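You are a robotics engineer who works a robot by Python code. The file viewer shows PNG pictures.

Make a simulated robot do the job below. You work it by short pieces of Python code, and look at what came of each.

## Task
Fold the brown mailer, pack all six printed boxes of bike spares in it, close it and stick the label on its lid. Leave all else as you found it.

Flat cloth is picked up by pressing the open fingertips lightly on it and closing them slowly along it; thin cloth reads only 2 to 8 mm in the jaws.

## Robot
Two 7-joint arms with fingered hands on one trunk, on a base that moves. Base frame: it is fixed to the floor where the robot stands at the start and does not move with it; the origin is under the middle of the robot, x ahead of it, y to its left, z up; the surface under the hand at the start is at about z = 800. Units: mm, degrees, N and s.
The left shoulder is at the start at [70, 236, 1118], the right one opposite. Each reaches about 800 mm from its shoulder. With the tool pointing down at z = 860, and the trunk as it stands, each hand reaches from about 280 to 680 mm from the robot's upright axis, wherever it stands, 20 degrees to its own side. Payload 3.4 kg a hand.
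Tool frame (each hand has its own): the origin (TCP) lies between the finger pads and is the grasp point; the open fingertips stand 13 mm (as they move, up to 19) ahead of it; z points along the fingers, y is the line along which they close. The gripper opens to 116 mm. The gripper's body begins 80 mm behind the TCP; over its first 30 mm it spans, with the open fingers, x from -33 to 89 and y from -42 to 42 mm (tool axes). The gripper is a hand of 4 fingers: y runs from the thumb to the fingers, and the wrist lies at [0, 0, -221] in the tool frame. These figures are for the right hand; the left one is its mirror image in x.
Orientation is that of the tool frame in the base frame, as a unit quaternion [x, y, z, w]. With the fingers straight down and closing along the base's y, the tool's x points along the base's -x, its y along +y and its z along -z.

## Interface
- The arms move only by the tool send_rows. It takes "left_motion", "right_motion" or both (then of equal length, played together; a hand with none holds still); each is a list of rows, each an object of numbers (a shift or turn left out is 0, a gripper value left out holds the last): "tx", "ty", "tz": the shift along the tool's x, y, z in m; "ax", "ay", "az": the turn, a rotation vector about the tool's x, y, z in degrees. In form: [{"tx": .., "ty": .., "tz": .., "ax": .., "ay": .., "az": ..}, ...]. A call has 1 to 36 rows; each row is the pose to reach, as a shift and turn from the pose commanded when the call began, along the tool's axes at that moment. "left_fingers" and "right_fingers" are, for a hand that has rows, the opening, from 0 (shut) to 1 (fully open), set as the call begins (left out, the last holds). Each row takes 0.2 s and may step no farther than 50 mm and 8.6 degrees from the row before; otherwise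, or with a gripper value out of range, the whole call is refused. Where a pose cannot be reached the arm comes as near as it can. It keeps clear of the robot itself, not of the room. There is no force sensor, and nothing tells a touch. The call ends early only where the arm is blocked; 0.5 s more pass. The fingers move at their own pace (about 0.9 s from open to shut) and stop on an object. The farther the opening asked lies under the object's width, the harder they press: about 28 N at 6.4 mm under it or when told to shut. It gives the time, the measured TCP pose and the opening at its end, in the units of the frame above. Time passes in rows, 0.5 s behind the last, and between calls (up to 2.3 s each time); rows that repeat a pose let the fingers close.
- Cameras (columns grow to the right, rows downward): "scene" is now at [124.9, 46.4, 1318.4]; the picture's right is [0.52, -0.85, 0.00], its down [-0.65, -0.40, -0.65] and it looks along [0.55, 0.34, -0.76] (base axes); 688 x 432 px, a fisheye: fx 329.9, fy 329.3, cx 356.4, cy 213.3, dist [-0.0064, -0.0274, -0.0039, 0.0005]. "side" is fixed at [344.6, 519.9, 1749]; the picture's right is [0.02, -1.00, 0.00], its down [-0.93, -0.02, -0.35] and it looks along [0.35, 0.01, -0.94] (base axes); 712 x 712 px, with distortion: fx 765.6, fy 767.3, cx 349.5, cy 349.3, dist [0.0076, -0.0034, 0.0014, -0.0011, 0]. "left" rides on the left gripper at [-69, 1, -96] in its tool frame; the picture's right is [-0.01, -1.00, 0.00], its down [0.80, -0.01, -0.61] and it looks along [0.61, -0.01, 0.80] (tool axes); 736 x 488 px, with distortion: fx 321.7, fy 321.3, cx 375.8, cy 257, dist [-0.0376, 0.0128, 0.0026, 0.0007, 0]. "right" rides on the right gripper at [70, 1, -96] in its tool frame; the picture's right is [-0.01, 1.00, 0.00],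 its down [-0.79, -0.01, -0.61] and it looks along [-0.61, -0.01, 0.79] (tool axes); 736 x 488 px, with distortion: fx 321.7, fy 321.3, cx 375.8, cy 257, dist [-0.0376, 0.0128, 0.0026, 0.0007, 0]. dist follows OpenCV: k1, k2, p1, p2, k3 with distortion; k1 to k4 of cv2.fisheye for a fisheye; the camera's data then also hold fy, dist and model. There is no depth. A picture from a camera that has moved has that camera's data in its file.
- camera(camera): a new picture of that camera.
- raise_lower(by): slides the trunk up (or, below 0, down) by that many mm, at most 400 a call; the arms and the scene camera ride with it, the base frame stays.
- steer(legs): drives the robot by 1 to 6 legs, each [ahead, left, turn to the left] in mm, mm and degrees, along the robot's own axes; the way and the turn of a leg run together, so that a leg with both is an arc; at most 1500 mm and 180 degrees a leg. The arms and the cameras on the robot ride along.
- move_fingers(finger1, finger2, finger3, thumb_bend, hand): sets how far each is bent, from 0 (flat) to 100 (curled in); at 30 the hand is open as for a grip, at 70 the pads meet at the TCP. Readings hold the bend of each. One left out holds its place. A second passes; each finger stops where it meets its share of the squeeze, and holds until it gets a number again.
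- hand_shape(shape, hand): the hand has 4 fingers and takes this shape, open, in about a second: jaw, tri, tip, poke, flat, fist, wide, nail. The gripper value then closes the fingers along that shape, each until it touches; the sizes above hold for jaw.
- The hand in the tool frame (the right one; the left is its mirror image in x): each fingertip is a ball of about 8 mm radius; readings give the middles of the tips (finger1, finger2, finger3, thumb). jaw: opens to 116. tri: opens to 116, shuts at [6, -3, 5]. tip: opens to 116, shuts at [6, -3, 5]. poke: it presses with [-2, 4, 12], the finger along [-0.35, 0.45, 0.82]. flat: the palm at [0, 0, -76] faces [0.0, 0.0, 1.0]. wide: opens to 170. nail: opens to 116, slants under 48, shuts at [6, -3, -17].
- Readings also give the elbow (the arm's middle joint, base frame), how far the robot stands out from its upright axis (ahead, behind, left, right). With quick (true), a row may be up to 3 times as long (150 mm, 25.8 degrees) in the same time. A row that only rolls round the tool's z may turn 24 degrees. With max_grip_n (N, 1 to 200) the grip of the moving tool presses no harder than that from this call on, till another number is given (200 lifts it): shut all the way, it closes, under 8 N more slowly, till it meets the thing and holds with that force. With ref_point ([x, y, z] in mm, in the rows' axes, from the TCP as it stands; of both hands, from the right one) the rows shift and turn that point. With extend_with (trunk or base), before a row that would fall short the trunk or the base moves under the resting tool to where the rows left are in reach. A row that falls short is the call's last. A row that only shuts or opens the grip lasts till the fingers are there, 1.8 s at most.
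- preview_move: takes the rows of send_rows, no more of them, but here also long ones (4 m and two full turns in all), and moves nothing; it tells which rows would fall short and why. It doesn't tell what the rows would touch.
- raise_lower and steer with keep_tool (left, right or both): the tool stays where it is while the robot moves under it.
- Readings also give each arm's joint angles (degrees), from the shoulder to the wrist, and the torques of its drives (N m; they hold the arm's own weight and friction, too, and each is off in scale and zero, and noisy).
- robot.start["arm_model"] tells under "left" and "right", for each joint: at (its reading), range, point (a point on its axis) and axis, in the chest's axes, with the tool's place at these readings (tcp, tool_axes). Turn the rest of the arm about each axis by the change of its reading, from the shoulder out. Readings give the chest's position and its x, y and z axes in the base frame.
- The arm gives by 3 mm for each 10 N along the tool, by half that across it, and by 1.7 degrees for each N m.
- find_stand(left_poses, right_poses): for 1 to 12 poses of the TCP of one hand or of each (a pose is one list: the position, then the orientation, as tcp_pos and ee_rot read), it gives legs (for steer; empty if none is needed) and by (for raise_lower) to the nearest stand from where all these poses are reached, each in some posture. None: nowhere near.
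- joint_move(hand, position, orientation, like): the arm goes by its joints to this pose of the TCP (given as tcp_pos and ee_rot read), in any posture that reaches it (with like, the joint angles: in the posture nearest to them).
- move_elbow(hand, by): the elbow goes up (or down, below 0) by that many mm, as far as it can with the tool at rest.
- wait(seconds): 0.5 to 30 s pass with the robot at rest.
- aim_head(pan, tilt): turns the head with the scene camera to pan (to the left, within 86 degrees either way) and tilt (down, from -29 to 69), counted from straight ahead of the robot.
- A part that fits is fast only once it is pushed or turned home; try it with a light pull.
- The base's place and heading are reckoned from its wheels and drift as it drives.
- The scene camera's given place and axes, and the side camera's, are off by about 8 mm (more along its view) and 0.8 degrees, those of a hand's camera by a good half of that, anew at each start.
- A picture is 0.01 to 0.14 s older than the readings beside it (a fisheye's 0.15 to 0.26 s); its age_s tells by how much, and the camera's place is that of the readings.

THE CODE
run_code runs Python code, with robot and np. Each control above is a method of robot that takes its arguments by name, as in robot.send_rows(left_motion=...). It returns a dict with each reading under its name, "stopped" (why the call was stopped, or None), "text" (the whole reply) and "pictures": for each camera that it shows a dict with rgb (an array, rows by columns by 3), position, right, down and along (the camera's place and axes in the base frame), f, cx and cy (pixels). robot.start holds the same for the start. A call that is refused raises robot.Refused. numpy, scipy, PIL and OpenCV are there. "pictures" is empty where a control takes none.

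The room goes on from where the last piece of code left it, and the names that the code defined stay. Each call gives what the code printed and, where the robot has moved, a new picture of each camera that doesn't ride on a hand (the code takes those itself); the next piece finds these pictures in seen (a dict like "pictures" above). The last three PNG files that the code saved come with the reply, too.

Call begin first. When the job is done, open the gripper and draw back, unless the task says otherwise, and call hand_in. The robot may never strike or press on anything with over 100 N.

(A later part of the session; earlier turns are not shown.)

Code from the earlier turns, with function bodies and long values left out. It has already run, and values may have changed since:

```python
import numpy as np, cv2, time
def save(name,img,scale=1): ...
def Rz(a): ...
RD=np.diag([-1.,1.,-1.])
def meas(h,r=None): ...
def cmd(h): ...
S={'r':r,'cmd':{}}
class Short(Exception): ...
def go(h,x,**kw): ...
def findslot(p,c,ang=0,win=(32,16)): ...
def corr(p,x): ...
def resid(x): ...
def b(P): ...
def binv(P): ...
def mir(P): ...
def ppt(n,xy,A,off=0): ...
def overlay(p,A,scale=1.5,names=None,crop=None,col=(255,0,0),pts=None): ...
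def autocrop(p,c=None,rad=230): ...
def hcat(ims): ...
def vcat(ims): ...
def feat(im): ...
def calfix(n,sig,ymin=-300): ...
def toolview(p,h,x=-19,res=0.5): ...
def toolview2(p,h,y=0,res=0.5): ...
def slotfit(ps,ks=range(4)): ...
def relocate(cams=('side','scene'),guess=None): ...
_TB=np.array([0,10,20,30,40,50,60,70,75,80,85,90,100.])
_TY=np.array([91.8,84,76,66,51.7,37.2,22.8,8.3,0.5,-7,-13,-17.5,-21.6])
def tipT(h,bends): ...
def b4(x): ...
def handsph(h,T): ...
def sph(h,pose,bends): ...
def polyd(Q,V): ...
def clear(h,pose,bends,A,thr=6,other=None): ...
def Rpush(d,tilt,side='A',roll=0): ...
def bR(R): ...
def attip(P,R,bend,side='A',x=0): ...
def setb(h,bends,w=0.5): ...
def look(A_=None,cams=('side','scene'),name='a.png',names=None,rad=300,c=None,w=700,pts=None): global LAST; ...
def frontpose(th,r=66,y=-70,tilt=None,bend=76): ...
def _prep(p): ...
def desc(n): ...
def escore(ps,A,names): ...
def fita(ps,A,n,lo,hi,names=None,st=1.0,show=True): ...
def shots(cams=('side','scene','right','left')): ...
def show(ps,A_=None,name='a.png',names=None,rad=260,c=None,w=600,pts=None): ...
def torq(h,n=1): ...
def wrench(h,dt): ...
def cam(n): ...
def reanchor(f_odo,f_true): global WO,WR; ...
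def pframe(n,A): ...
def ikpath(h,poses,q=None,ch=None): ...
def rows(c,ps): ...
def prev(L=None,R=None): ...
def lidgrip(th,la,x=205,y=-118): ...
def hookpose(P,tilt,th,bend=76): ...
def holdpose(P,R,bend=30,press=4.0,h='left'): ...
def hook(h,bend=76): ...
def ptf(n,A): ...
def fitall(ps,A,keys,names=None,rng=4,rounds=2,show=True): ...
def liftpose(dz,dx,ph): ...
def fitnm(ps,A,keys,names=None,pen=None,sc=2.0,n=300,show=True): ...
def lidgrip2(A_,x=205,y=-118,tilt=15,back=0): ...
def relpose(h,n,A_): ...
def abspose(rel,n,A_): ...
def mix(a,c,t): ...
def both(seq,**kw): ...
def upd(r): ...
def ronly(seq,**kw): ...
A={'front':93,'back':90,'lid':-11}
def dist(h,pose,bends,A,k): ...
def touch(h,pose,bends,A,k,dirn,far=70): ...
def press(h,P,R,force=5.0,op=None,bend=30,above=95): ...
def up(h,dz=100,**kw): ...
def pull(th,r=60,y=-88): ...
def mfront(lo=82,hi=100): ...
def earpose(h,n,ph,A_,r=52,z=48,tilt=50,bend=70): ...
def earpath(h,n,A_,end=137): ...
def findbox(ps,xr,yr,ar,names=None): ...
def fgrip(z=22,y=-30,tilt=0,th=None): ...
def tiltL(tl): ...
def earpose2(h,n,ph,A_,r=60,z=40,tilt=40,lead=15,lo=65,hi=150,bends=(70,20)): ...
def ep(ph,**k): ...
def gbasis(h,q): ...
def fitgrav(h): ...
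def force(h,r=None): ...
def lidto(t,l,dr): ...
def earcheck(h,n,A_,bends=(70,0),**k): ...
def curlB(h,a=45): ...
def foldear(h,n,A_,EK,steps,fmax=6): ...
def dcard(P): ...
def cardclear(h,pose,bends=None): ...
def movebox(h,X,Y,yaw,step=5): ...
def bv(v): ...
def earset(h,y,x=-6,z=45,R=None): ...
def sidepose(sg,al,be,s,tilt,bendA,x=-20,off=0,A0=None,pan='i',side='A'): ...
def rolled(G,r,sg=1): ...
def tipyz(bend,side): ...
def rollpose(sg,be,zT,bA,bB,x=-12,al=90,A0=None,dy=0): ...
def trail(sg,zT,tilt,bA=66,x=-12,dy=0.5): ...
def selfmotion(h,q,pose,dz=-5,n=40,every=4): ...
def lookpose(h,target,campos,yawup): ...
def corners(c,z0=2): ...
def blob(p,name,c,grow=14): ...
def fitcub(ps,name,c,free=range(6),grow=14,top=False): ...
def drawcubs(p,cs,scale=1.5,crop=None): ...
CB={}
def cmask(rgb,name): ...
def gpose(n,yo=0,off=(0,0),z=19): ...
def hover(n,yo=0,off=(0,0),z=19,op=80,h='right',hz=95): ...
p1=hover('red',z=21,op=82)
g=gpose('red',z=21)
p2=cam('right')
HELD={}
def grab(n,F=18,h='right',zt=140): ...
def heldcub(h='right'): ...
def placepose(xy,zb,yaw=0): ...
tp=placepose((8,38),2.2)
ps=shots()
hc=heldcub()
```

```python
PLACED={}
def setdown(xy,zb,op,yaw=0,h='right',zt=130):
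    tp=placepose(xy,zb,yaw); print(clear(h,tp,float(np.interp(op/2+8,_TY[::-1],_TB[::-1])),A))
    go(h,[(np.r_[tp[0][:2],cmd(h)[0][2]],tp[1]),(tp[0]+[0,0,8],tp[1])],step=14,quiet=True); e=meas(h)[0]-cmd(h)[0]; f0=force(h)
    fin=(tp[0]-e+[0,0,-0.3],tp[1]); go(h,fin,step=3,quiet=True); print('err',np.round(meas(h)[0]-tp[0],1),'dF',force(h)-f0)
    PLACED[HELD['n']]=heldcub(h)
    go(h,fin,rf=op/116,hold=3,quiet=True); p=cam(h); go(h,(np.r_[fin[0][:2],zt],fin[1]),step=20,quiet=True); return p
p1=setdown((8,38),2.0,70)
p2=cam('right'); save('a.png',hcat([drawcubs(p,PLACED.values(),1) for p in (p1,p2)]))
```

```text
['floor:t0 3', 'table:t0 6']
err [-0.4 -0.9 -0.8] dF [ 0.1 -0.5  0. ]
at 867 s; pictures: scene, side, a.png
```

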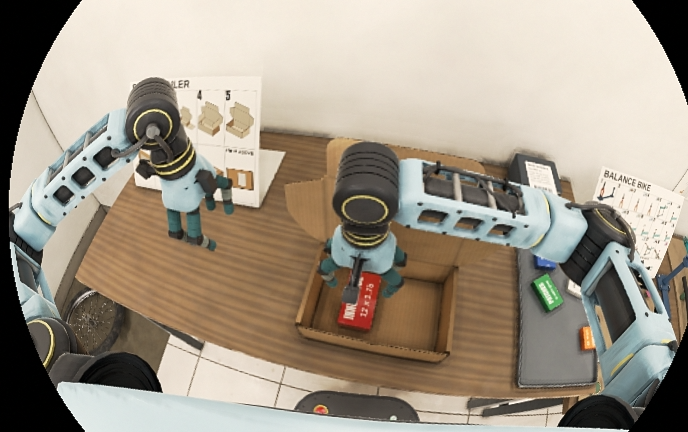

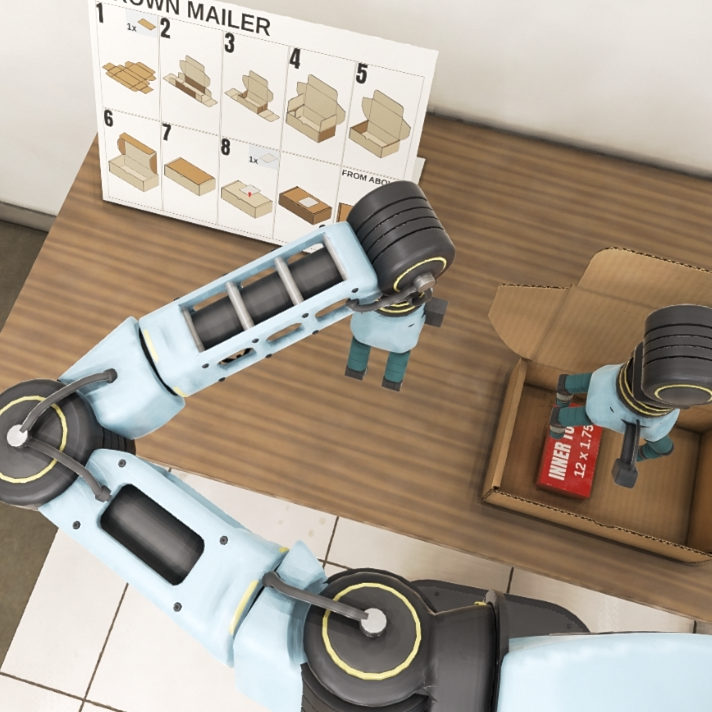

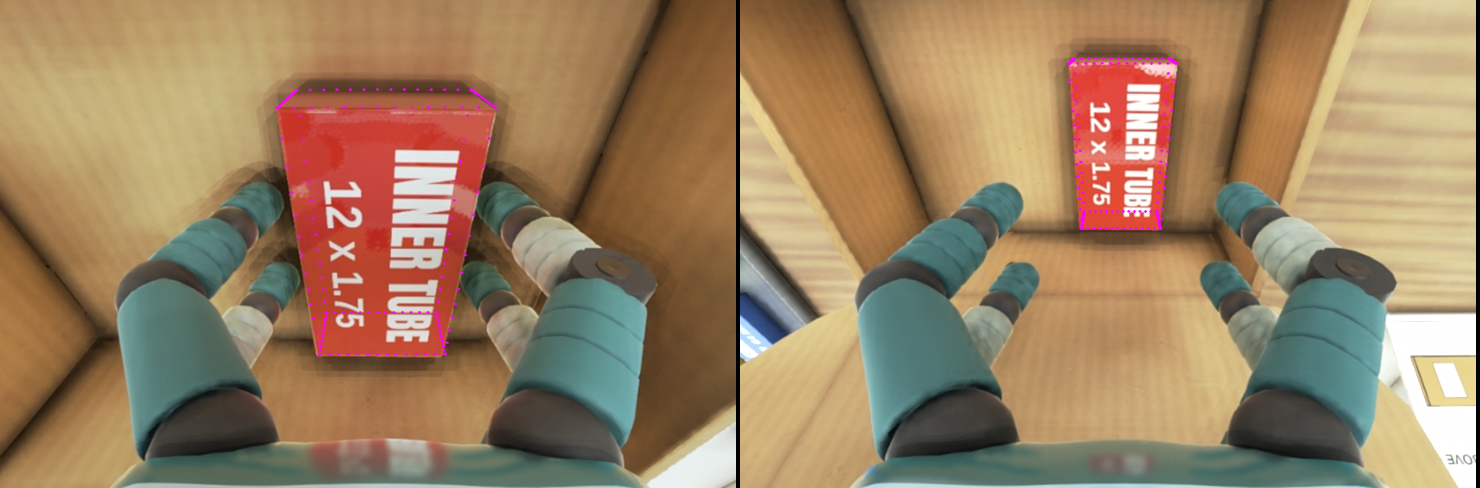

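```python
def totray(h='right'): go(h,[(np.array([-14,-330,130.]),Rz(2)@RD),(np.array([-12,-440,130.]),Rz(3)@RD)],step=35,quiet=True)
def tomailer(tp,h='right'): go(h,[(np.array([-5,-460,130.]),Rz(3)@RD),(np.array([-14,-330,130.]),Rz(2)@RD),(np.r_[tp[0][:2],130],tp[1])],step=30,quiet=True)
def descend(n,yo=0,off=(0,0),z=19,h='right'):
    g=gpose(n,yo,off,z); go(h,[(np.r_[g[0][:2],60],g[1]),(g[0]+[0,0,22],g[1])],step=14,quiet=True); e=meas(h)[0]-cmd(h)[0]
    go(h,(g[0]-e,g[1]),step=7,quiet=True); print('at',np.round(meas(h)[0]-g[0],1),force(h)); return cam(h)
totray()
p1=hover('blue',off=(-29,0),z=18.5,op=66)
p2=descend('blue',off=(-29,0),z=18.5); save('a.png',hcat([drawcubs(p,[CB['blue'],CB['yellow']],1) for p in (p1,p2)]))
```

```text
blue [198.2, -483.6, 2.4, 126.4, 49.2, 18.2] med 0.92 1
shift [ 3.1 -0.3 -0.5]
at [1.  0.2 0.8] [ 0.8 -0.3 -0.9]
at 874 s; pictures: scene, side, a.png
```

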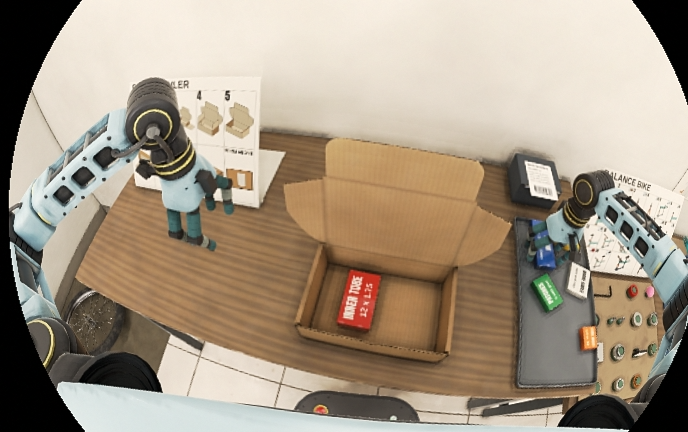

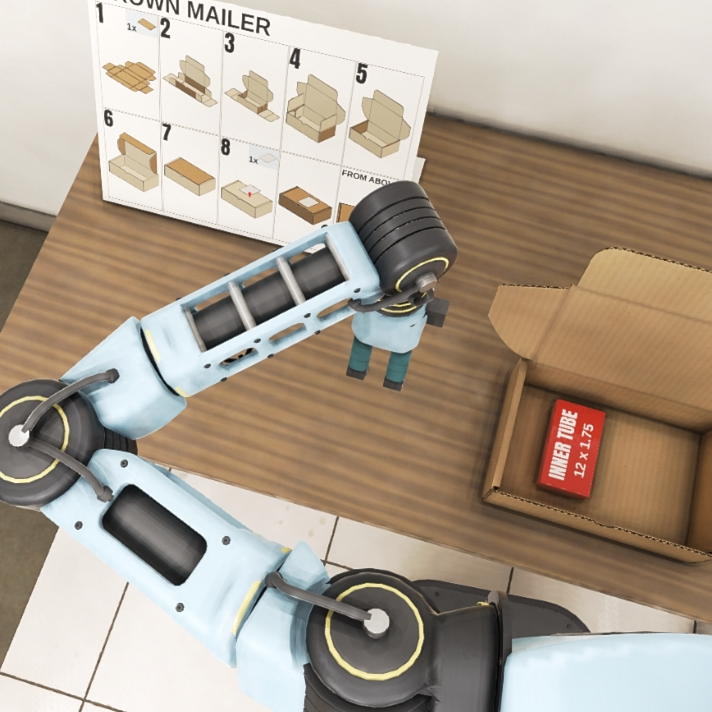

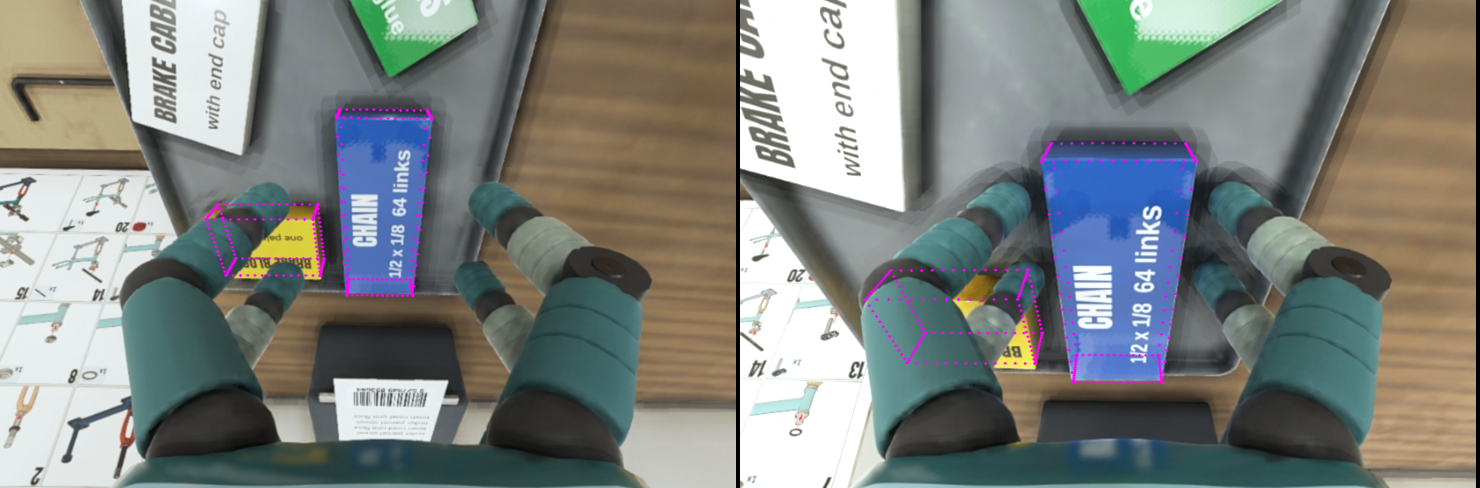

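```python
grab('blue',F=26,zt=120)
p1=cam('right'); hc=heldcub()
tp=placepose((8,-46),2.2); print(np.round(tp[0]),np.round(binv(tp[0])))
go('right',[(np.array([-10,-470,120.]),Rz(2)@RD),(np.array([-28,-370,118.]),Rz(0)@RD),(np.array([-38,-320,118.]),Rz(0)@RD),(np.r_[tp[0][:2],118],tp[1])],step=25,quiet=True)
ps=shots(); fitnm(ps,A,['X','Y','yaw']); save('b.png',hcat([drawcubs(p1,[hc],1),drawcubs(ps[2],[heldcub()],1)])); show(ps)
```

```text
opening 44.0 [[19.7, 30.1, 5.3], [-18.9, 29.7, 3.9], [-18.9, -30.0, 4.1], [19.1, -28.9, 3.9]] rel [-27.9  -0.1  16.7] 0.0
after lift 44.0 [ 0.1 -0.4  3.4]
[ -38. -175.   19.] [-20. -46.  19.]
{'X': -18.4, 'Y': -129.6, 'yaw': 0.6} score 460.6
at 884 s; pictures: scene, side, b.png, a.png
```

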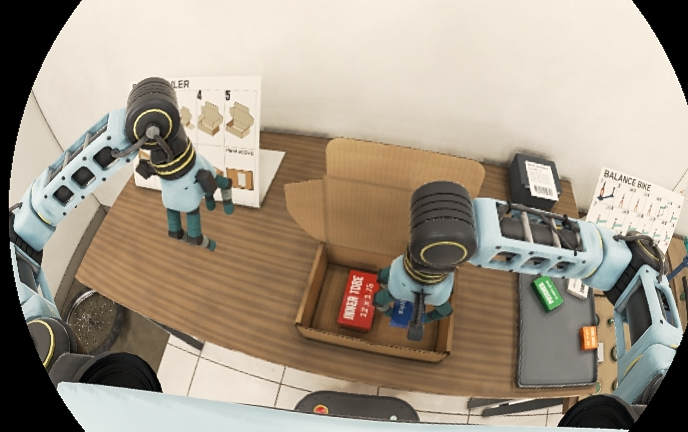

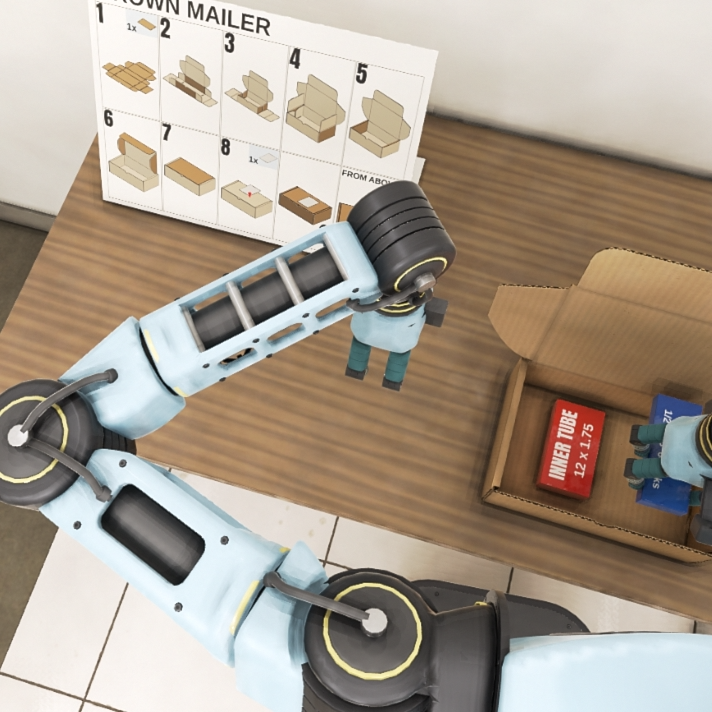

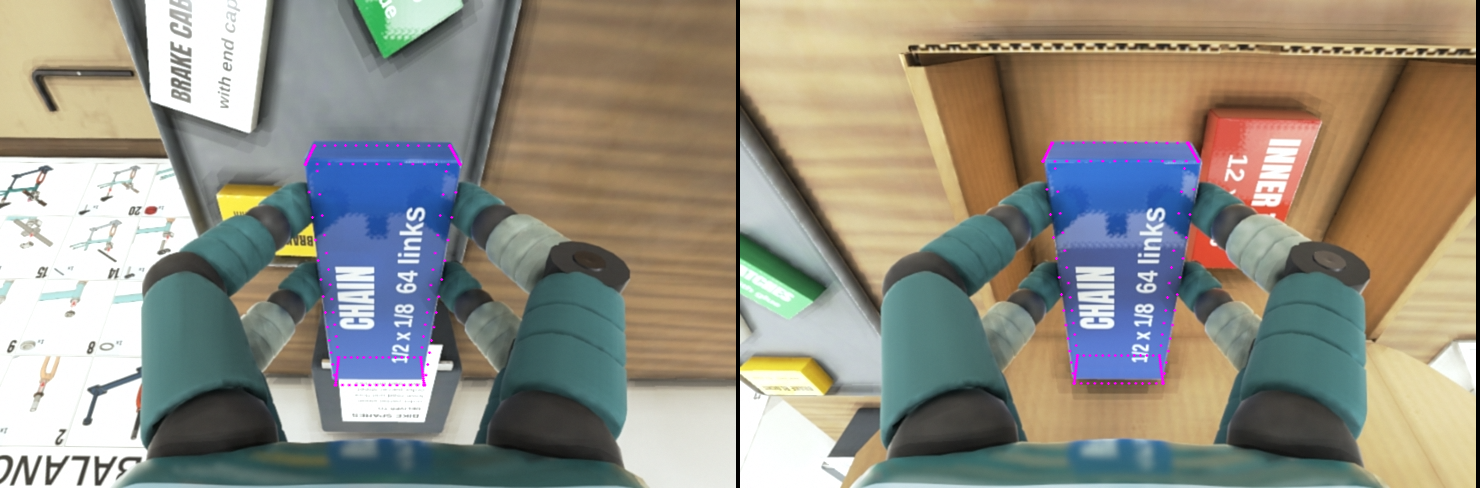

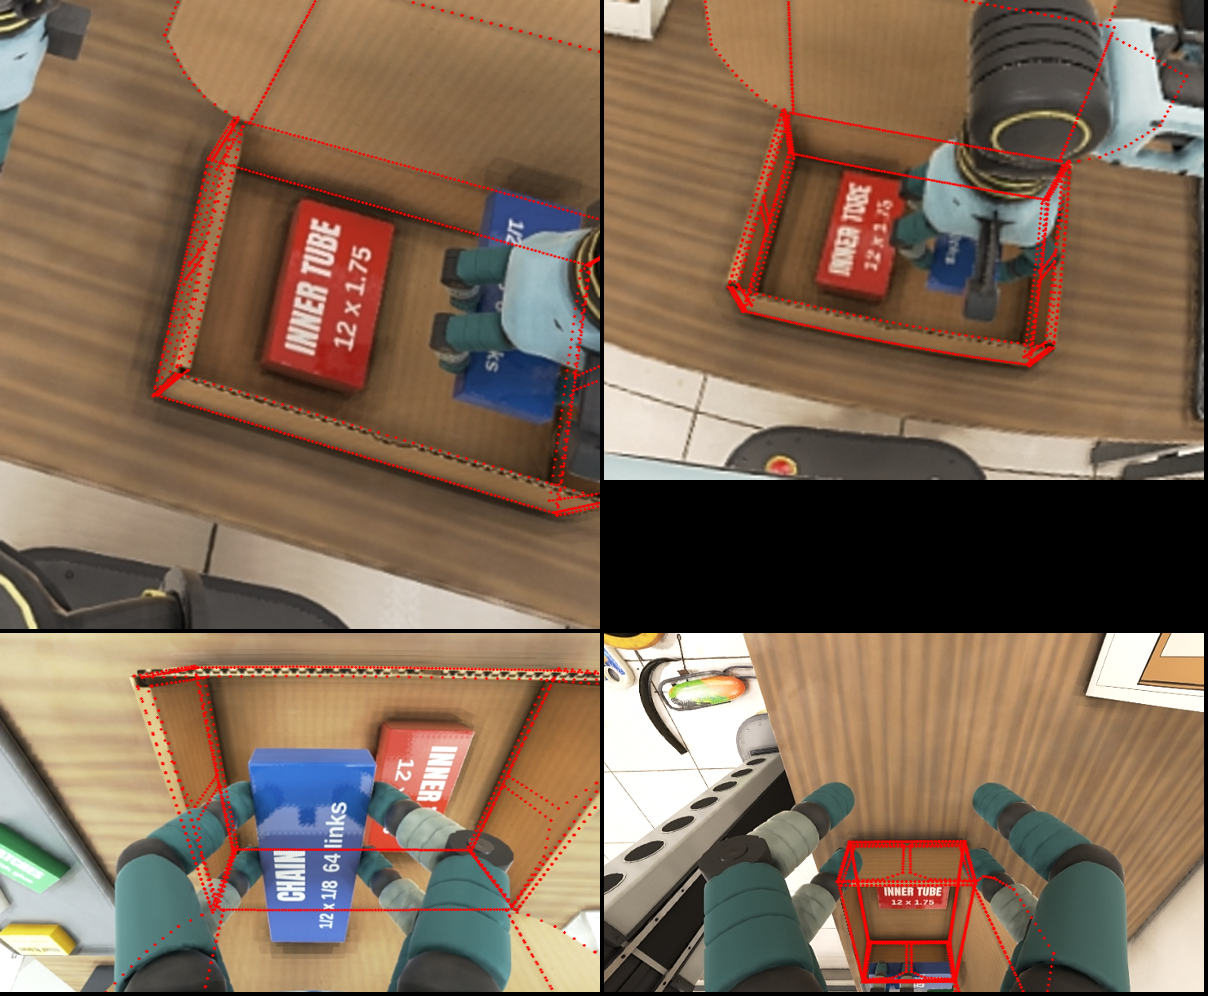

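```python
p0=setdown((7,-46),2.0,58)
p00=cam('right')
totray()
p1=hover('yellow',yo=-90,z=19,op=84)
p2=descend('yellow',yo=-90,off=(0,1),z=19); save('a.png',vcat([hcat([drawcubs(p,PLACED.values(),1) for p in (p0,p00)]),hcat([drawcubs(p,[CB['yellow']],1) for p in (p1,p2)])]))
```

```text
['floor:t0 4']
err [ 0.4  1.6 -0.6] dF [ 0.   0.5 -1. ]
yellow [222.6, -560.1, 89.7, 67.4, 46.1, 19.9] med 0.98 1
shift [ 1.  -1.  -3.1]
at [-0.1 -0.5 -0.6] [ 0.6 -0.3 -0.8]
at 899 s; pictures: scene, side, a.png
```

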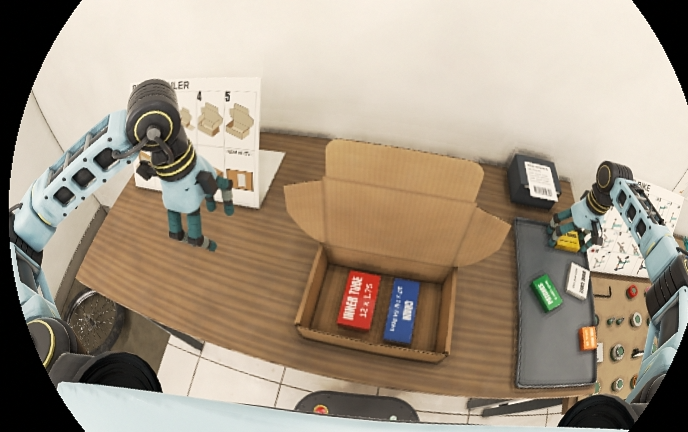

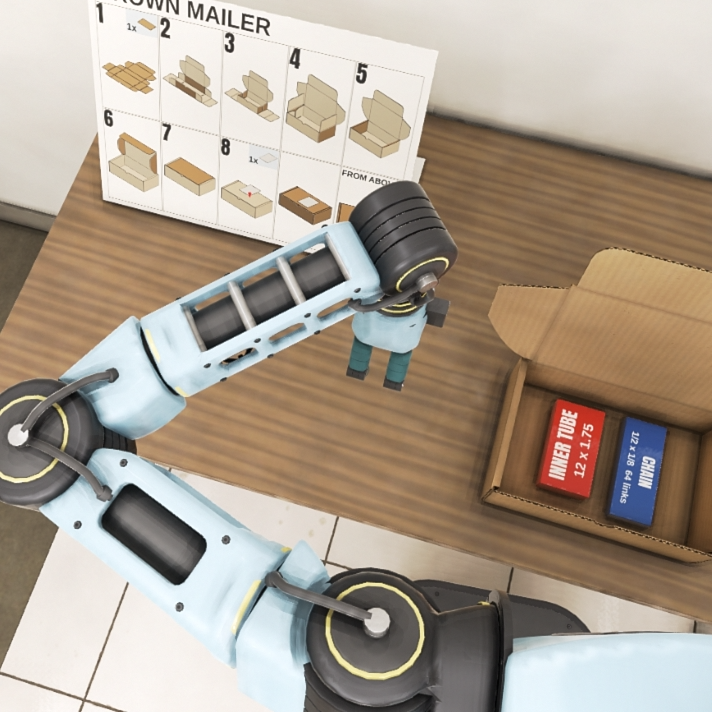

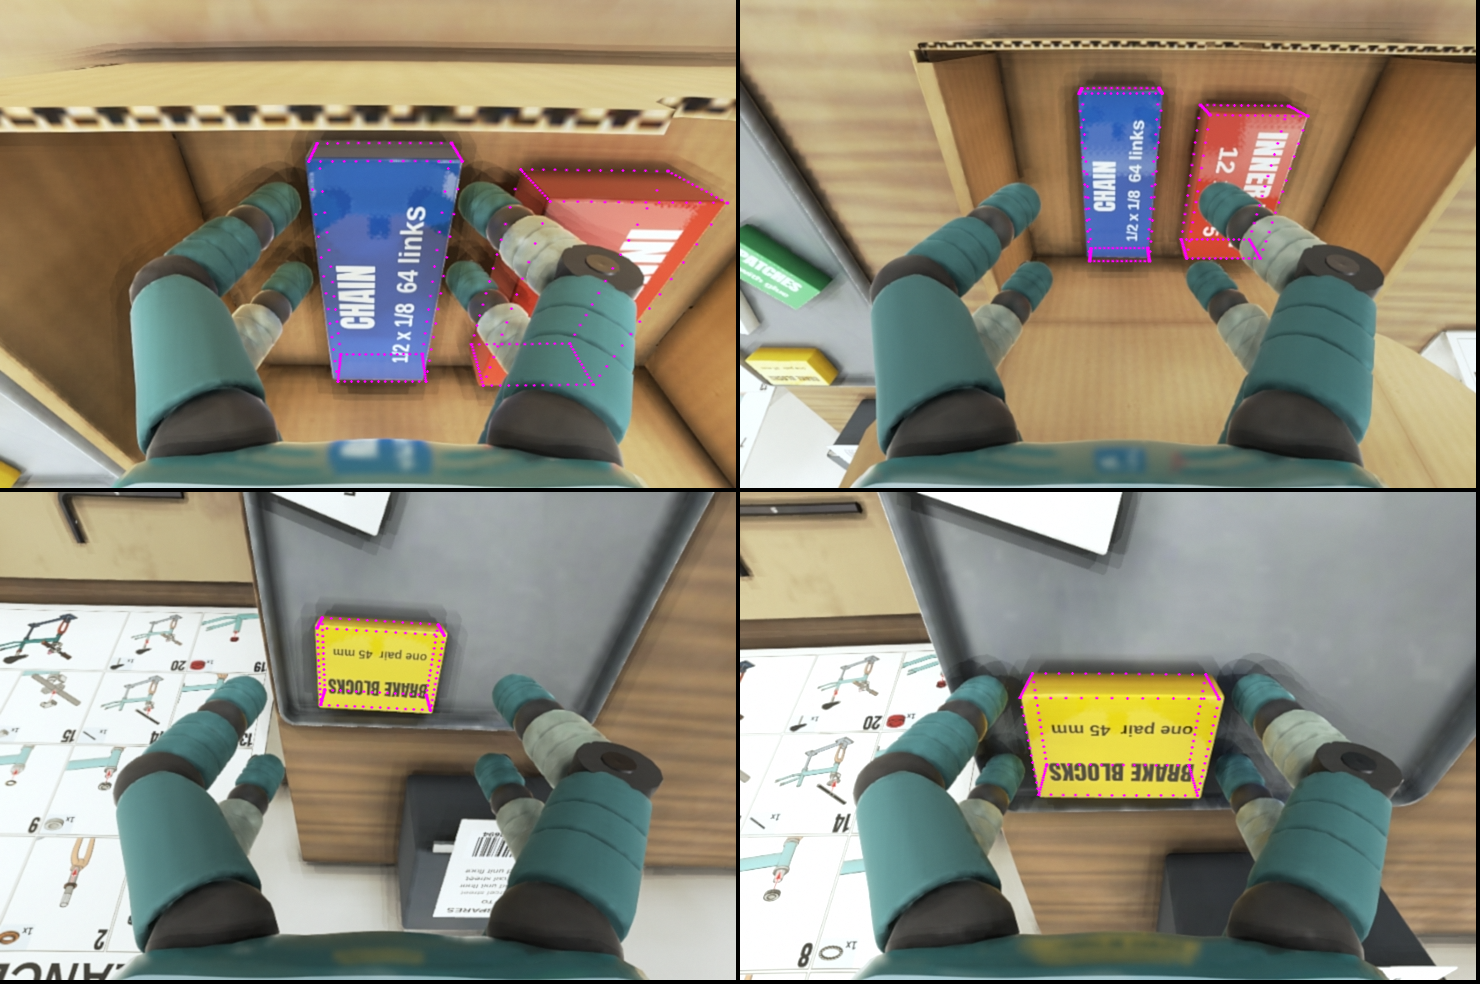

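```python
grab('yellow',F=15,zt=130)
p1=cam('right'); hc=heldcub()
tp=placepose((-23,38),28.4); tomailer(tp)
p2=cam('right'); hc2=heldcub()
p3=setdown((-23,38),28.4,80); p4=cam('right')
save('a.png',vcat([hcat([drawcubs(p1,[hc],1),drawcubs(p2,[hc2],1)]),hcat([drawcubs(p,PLACED.values(),1) for p in (p3,p4)])]))
```

```text
opening 63.3 [[18.0, 41.2, 4.9], [-19.2, 40.1, 4.9], [-18.4, -39.9, 5.4], [17.9, -40.5, 3.6]] rel [-1.1  0.2 16.3] 89.6
after lift 63.3 [-0.  -0.2  1.5]
[]
err [ 0.2 -1.3  1.9] dF [ 0.   0.2 -0.2]
at 916 s; pictures: scene, side, a.png
```

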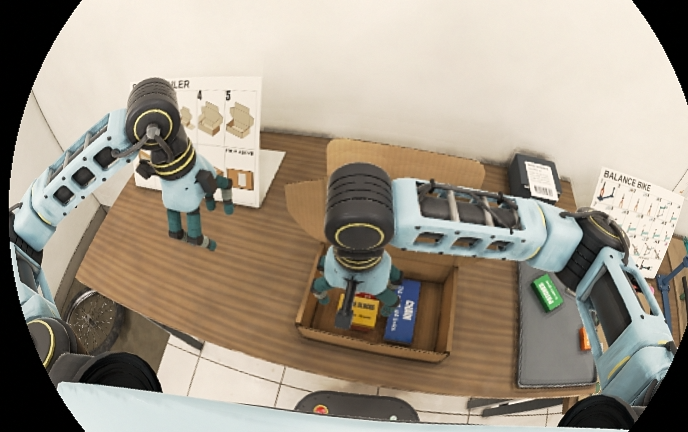

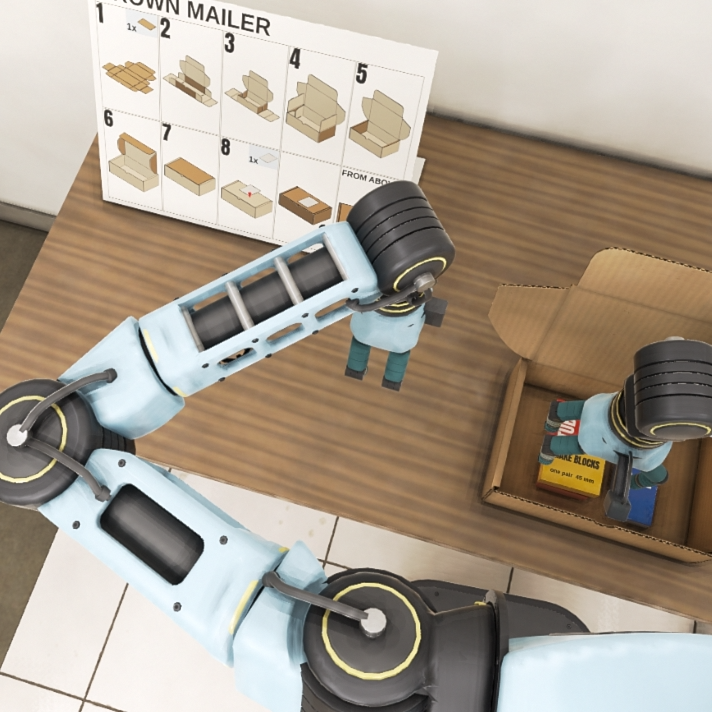

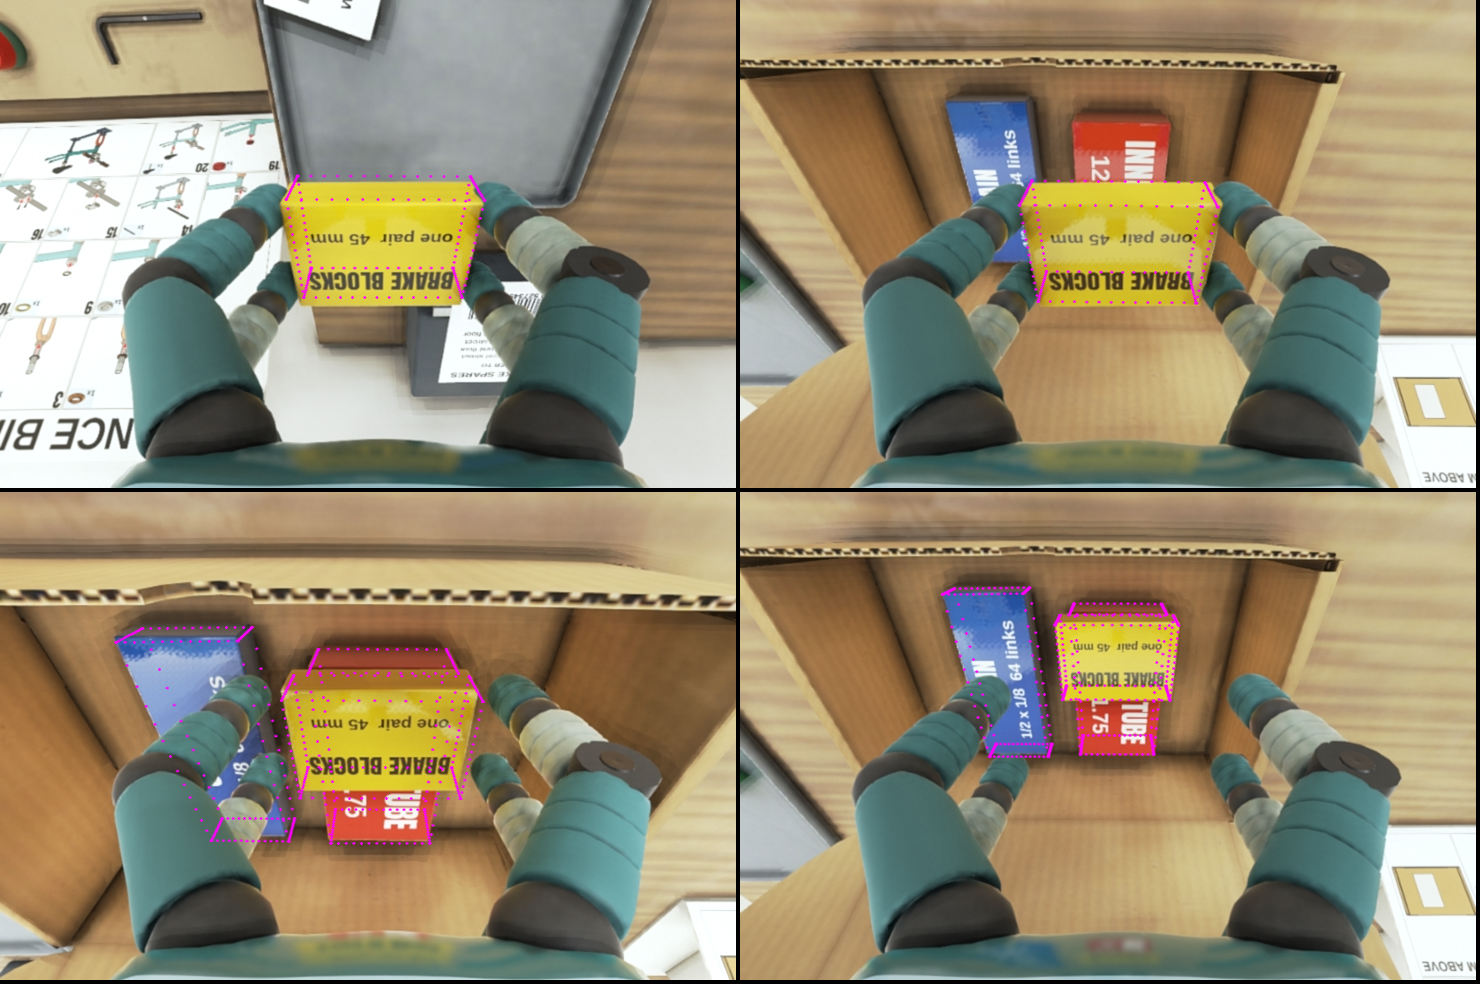

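```python
def setdown(xy,zb,op,yaw=0,h='right',zt=130):
    tp=placepose(xy,zb,yaw); print(clear(h,tp,float(np.interp(op/2+8,_TY[::-1],_TB[::-1])),A))
    go(h,[(np.r_[tp[0][:2],cmd(h)[0][2]],tp[1]),(tp[0]+[0,0,8],tp[1])],step=14,quiet=True); e=meas(h)[0]-cmd(h)[0]; f0=force(h)
    fin=(tp[0]-e+[0,0,-0.5],tp[1]); go(h,fin,step=3,quiet=True); e2=meas(h)[0]-tp[0]; df=force(h)-f0; print('err',np.round(e2,1),'dF',df)
    if e2[2]>0 and df[2]>-2:
        fin=(fin[0]-[0,0,e2[2]+0.7],fin[1]); go(h,fin,quiet=True); print('err',np.round(meas(h)[0]-tp[0],1),'dF',force(h)-f0)
    PLACED[HELD['n']]=heldcub(h)
    go(h,fin,rf=op/116,hold=3,quiet=True); p=cam(h); go(h,(np.r_[fin[0][:2],zt],fin[1]),step=20,quiet=True); return p
totray()
p1=hover('white',yo=-90,off=(0,7),z=17.5,op=88,hz=110)
p2=descend('white',yo=-90,off=(0,7),z=17.5); save('a.png',hcat([drawcubs(p,[CB['white']],1) for p in (p1,p2)]))
```

```text
white [112.1, -582.0, -17.0, 74.2, 57.3, 16.4] med 0.22 1
shift [-1.  -0.5 -0.1]
at [ 0.1 -0.4 -1.6] [ 0.4 -0.4 -1.3]
at 926 s; pictures: scene, side, a.png
```

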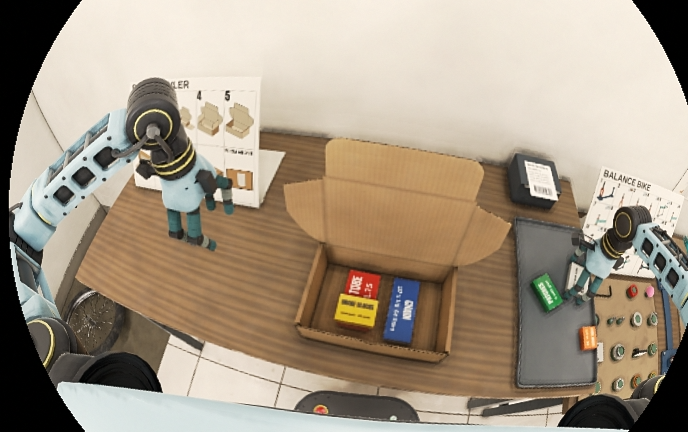

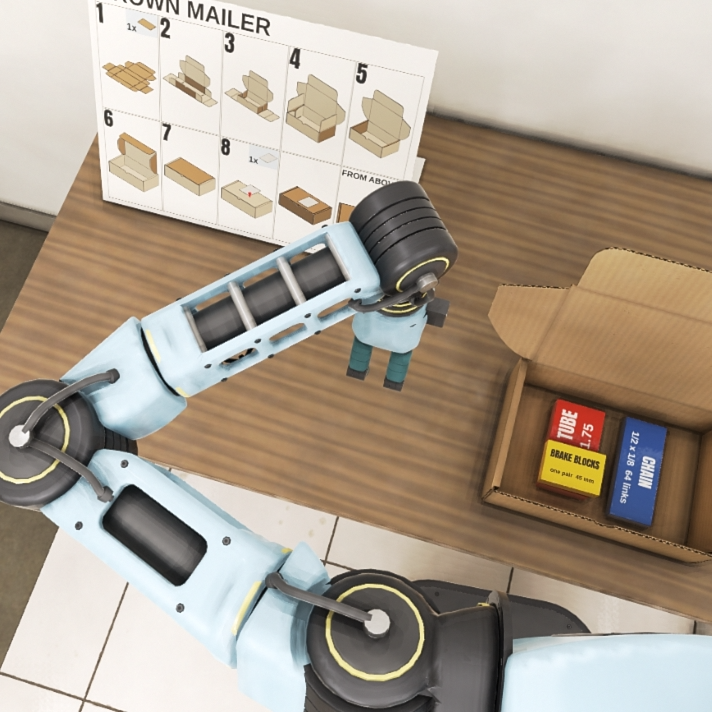

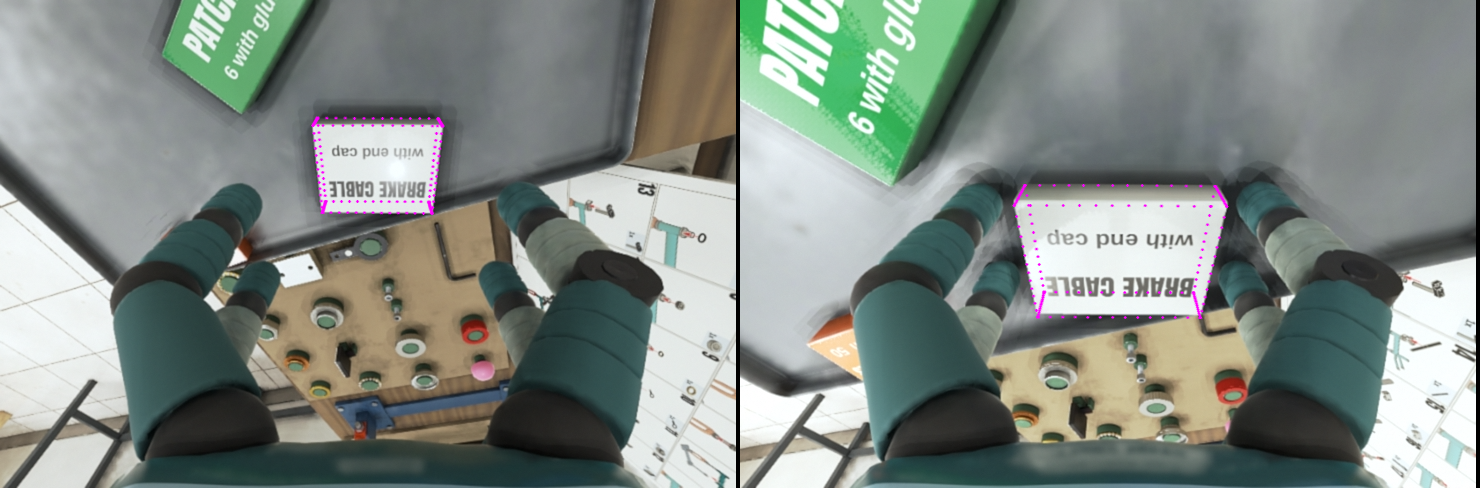

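```python
grab('white',F=15,zt=130)
p1=cam('right'); hc=heldcub()
go('right',(np.array([60,-510,130.]),Rz(3)@RD),step=30,quiet=True)
print(binv(np.r_[PLACED['yellow'][:2],0]))
tp=placepose((33,38),28.2); tomailer(tp)
p2=cam('right'); hc2=heldcub()
p3=setdown((33,38),28.2,86); p4=cam('right')
save('a.png',vcat([hcat([drawcubs(p1,[hc],1),drawcubs(p2,[hc2],1)]),hcat([drawcubs(p,PLACED.values(),1) for p in (p3,p4)])]))
```

```text
opening 66.7 [[19.3, 42.9, 4.5], [-18.9, 42.1, 4.9], [-18.4, -42.1, 5.4], [18.5, -40.4, 3.9]] rel [-6.8 -0.3 14.2] 89.7
after lift 66.7 [ 0.1 -0.2  1.3]
[-22.85  36.73   0.  ]
[]
err [-0.9 -1.1 -2.9] dF [ 0.  -0.7  7.2]
at 946 s; pictures: scene, side, a.png
```

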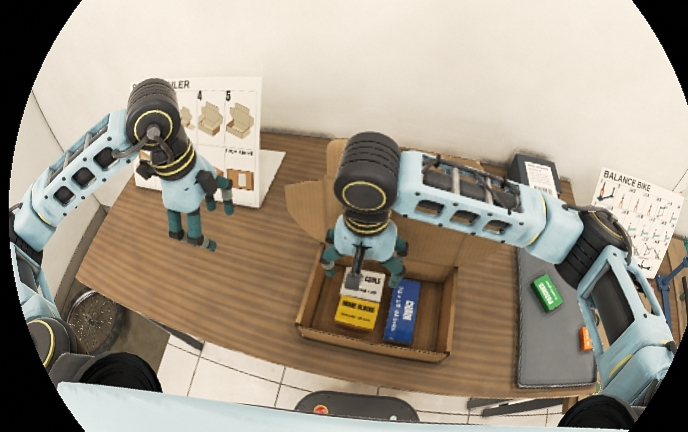

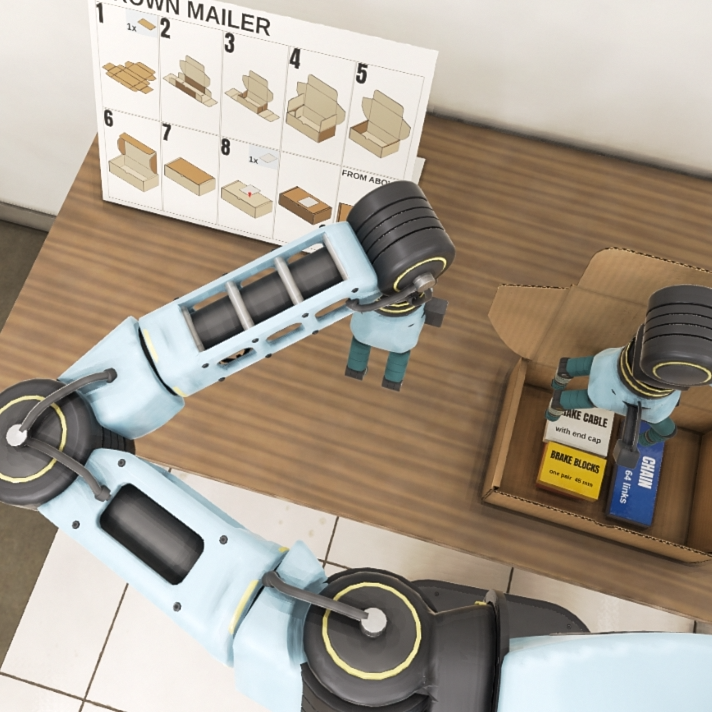

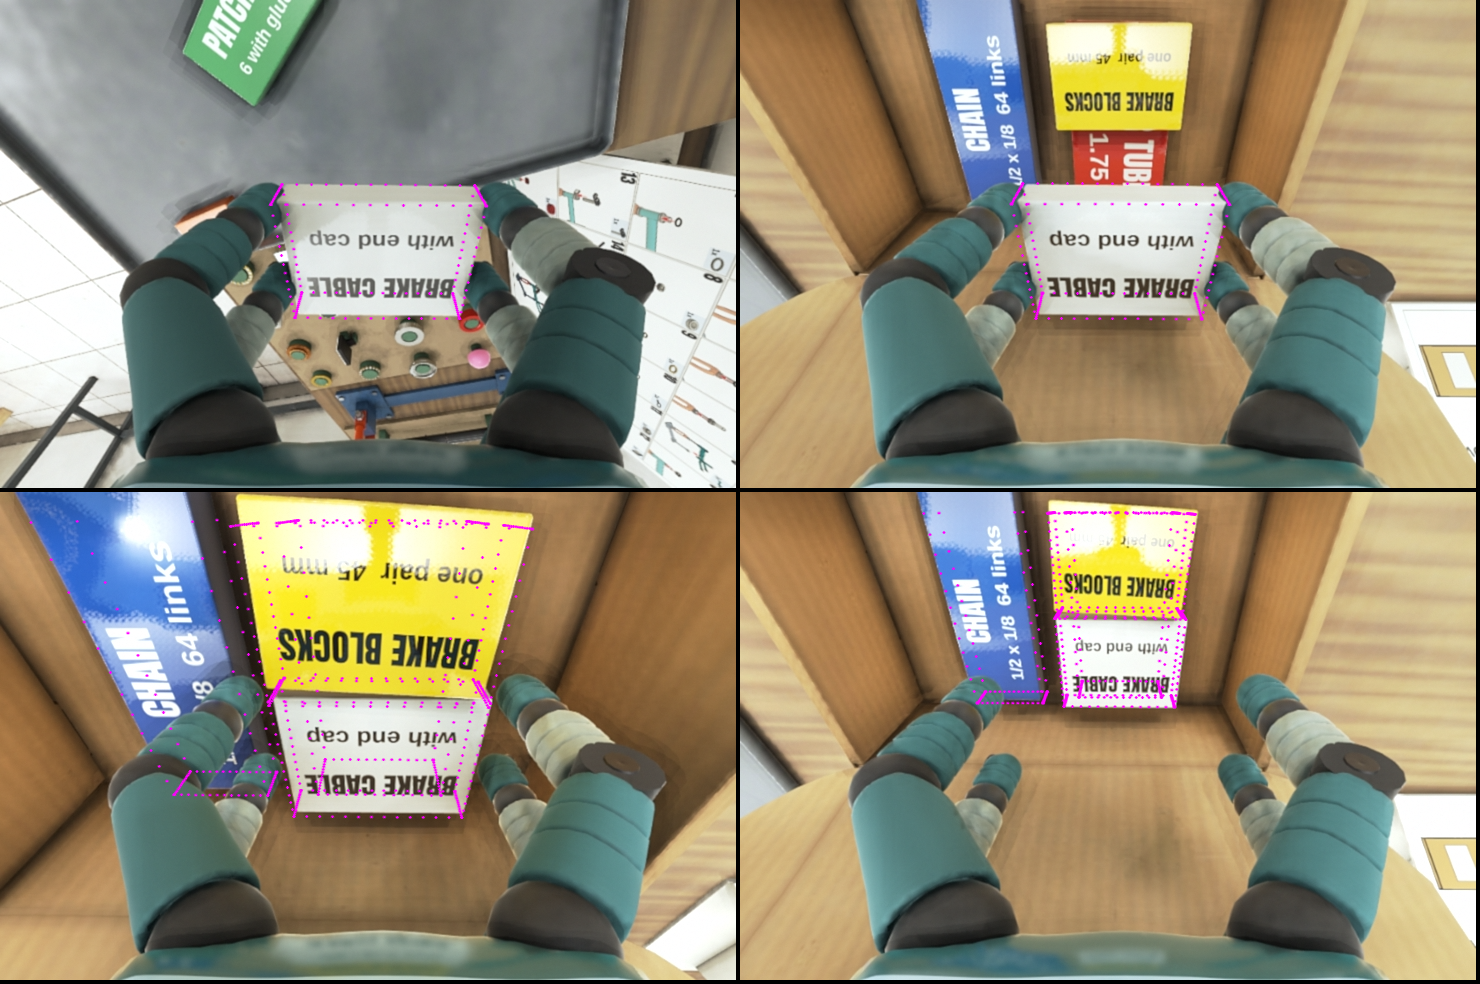

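```python
totray()
go('right',(np.array([0,-540,130.]),Rz(-40)@RD),step=30,quiet=True)
p1=hover('orange',yo=-90,off=(0,21),z=20,op=64,hz=100)
p2=descend('orange',yo=-90,off=(0,21),z=20); save('a.png',hcat([drawcubs(p,[CB['orange']],1) for p in (p1,p2)]))
```

```text
orange [-26.9, -601.0, 5.7, 45.5, 38.2, 18.9] med 0.88 1
shift [1.  0.5 0.2]
at [0.1 1.  1.1] [ 0.3 -0.2 -1.4]
at 956 s; pictures: scene, side, a.png
```

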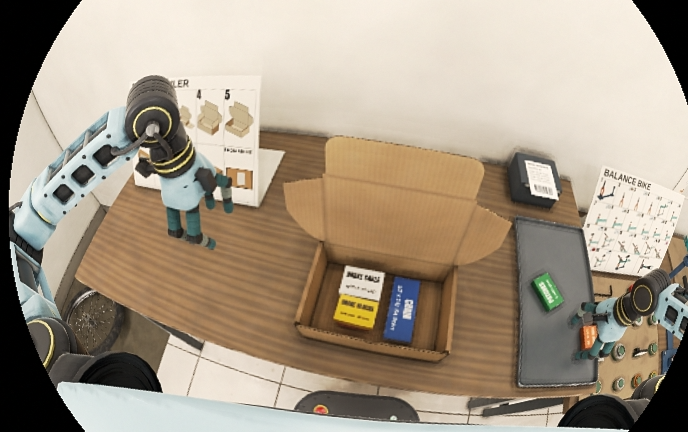

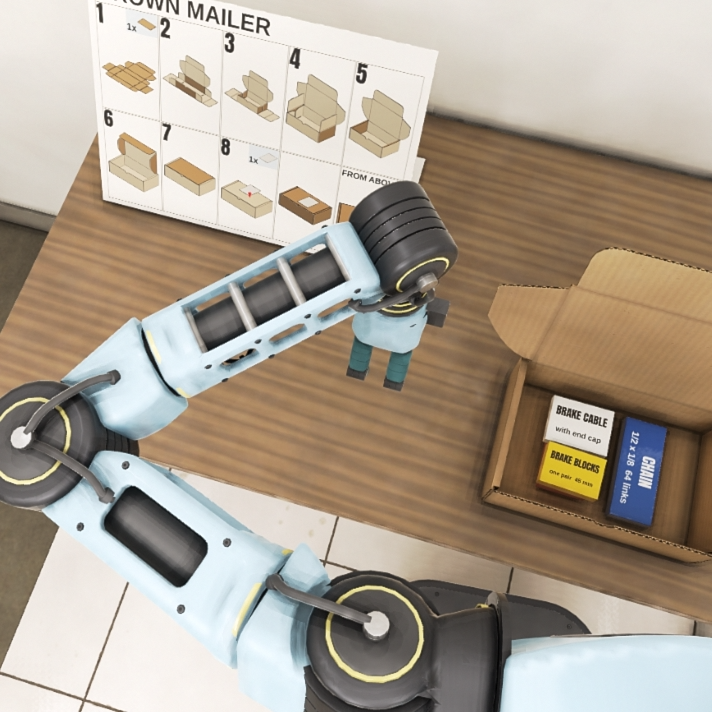

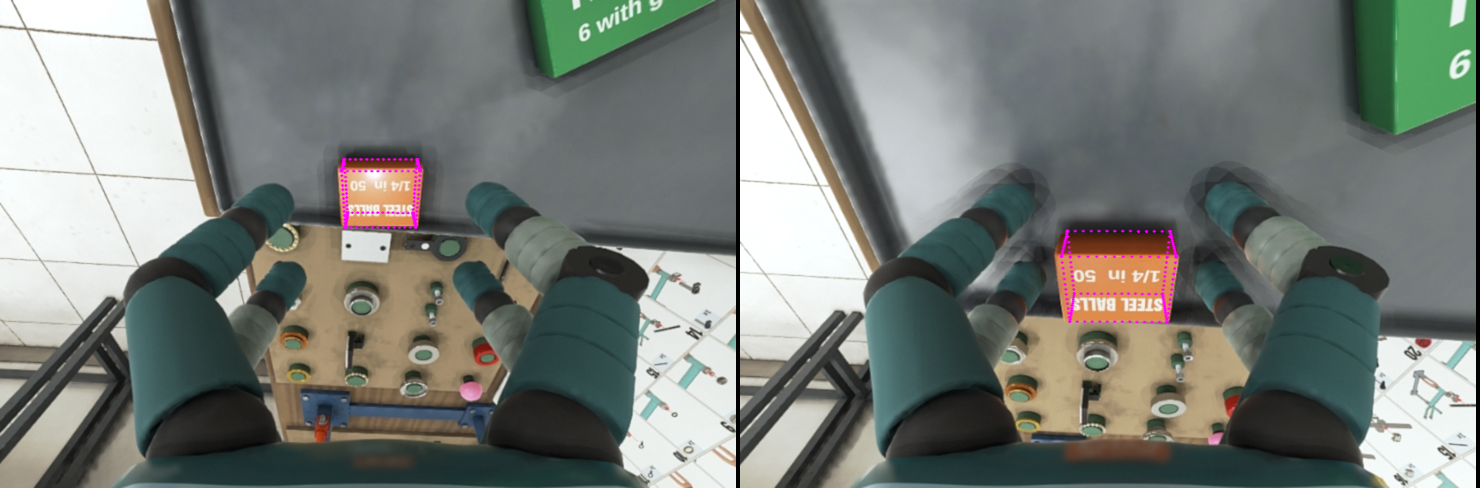

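```python
p,R=cmd('right'); go('right',(p+[0,-2.5,-1.5],R),quiet=True)
grab('orange',F=18,zt=45)
p1=cam('right'); hc=heldcub(); save('a.png',drawcubs(p1,[hc],1.5))
```

```text
opening 13.5 [[19.8, 6.5, 3.9], [-18.9, 29.5, 3.3], [-19.0, -30.3, 4.4], [18.5, -4.1, 3.1]] rel [-19.7  -1.7  16.8] 90.0
after lift 13.5 [-0.4 -0.3  3.1]
at 965 s; pictures: scene, side, a.png
```

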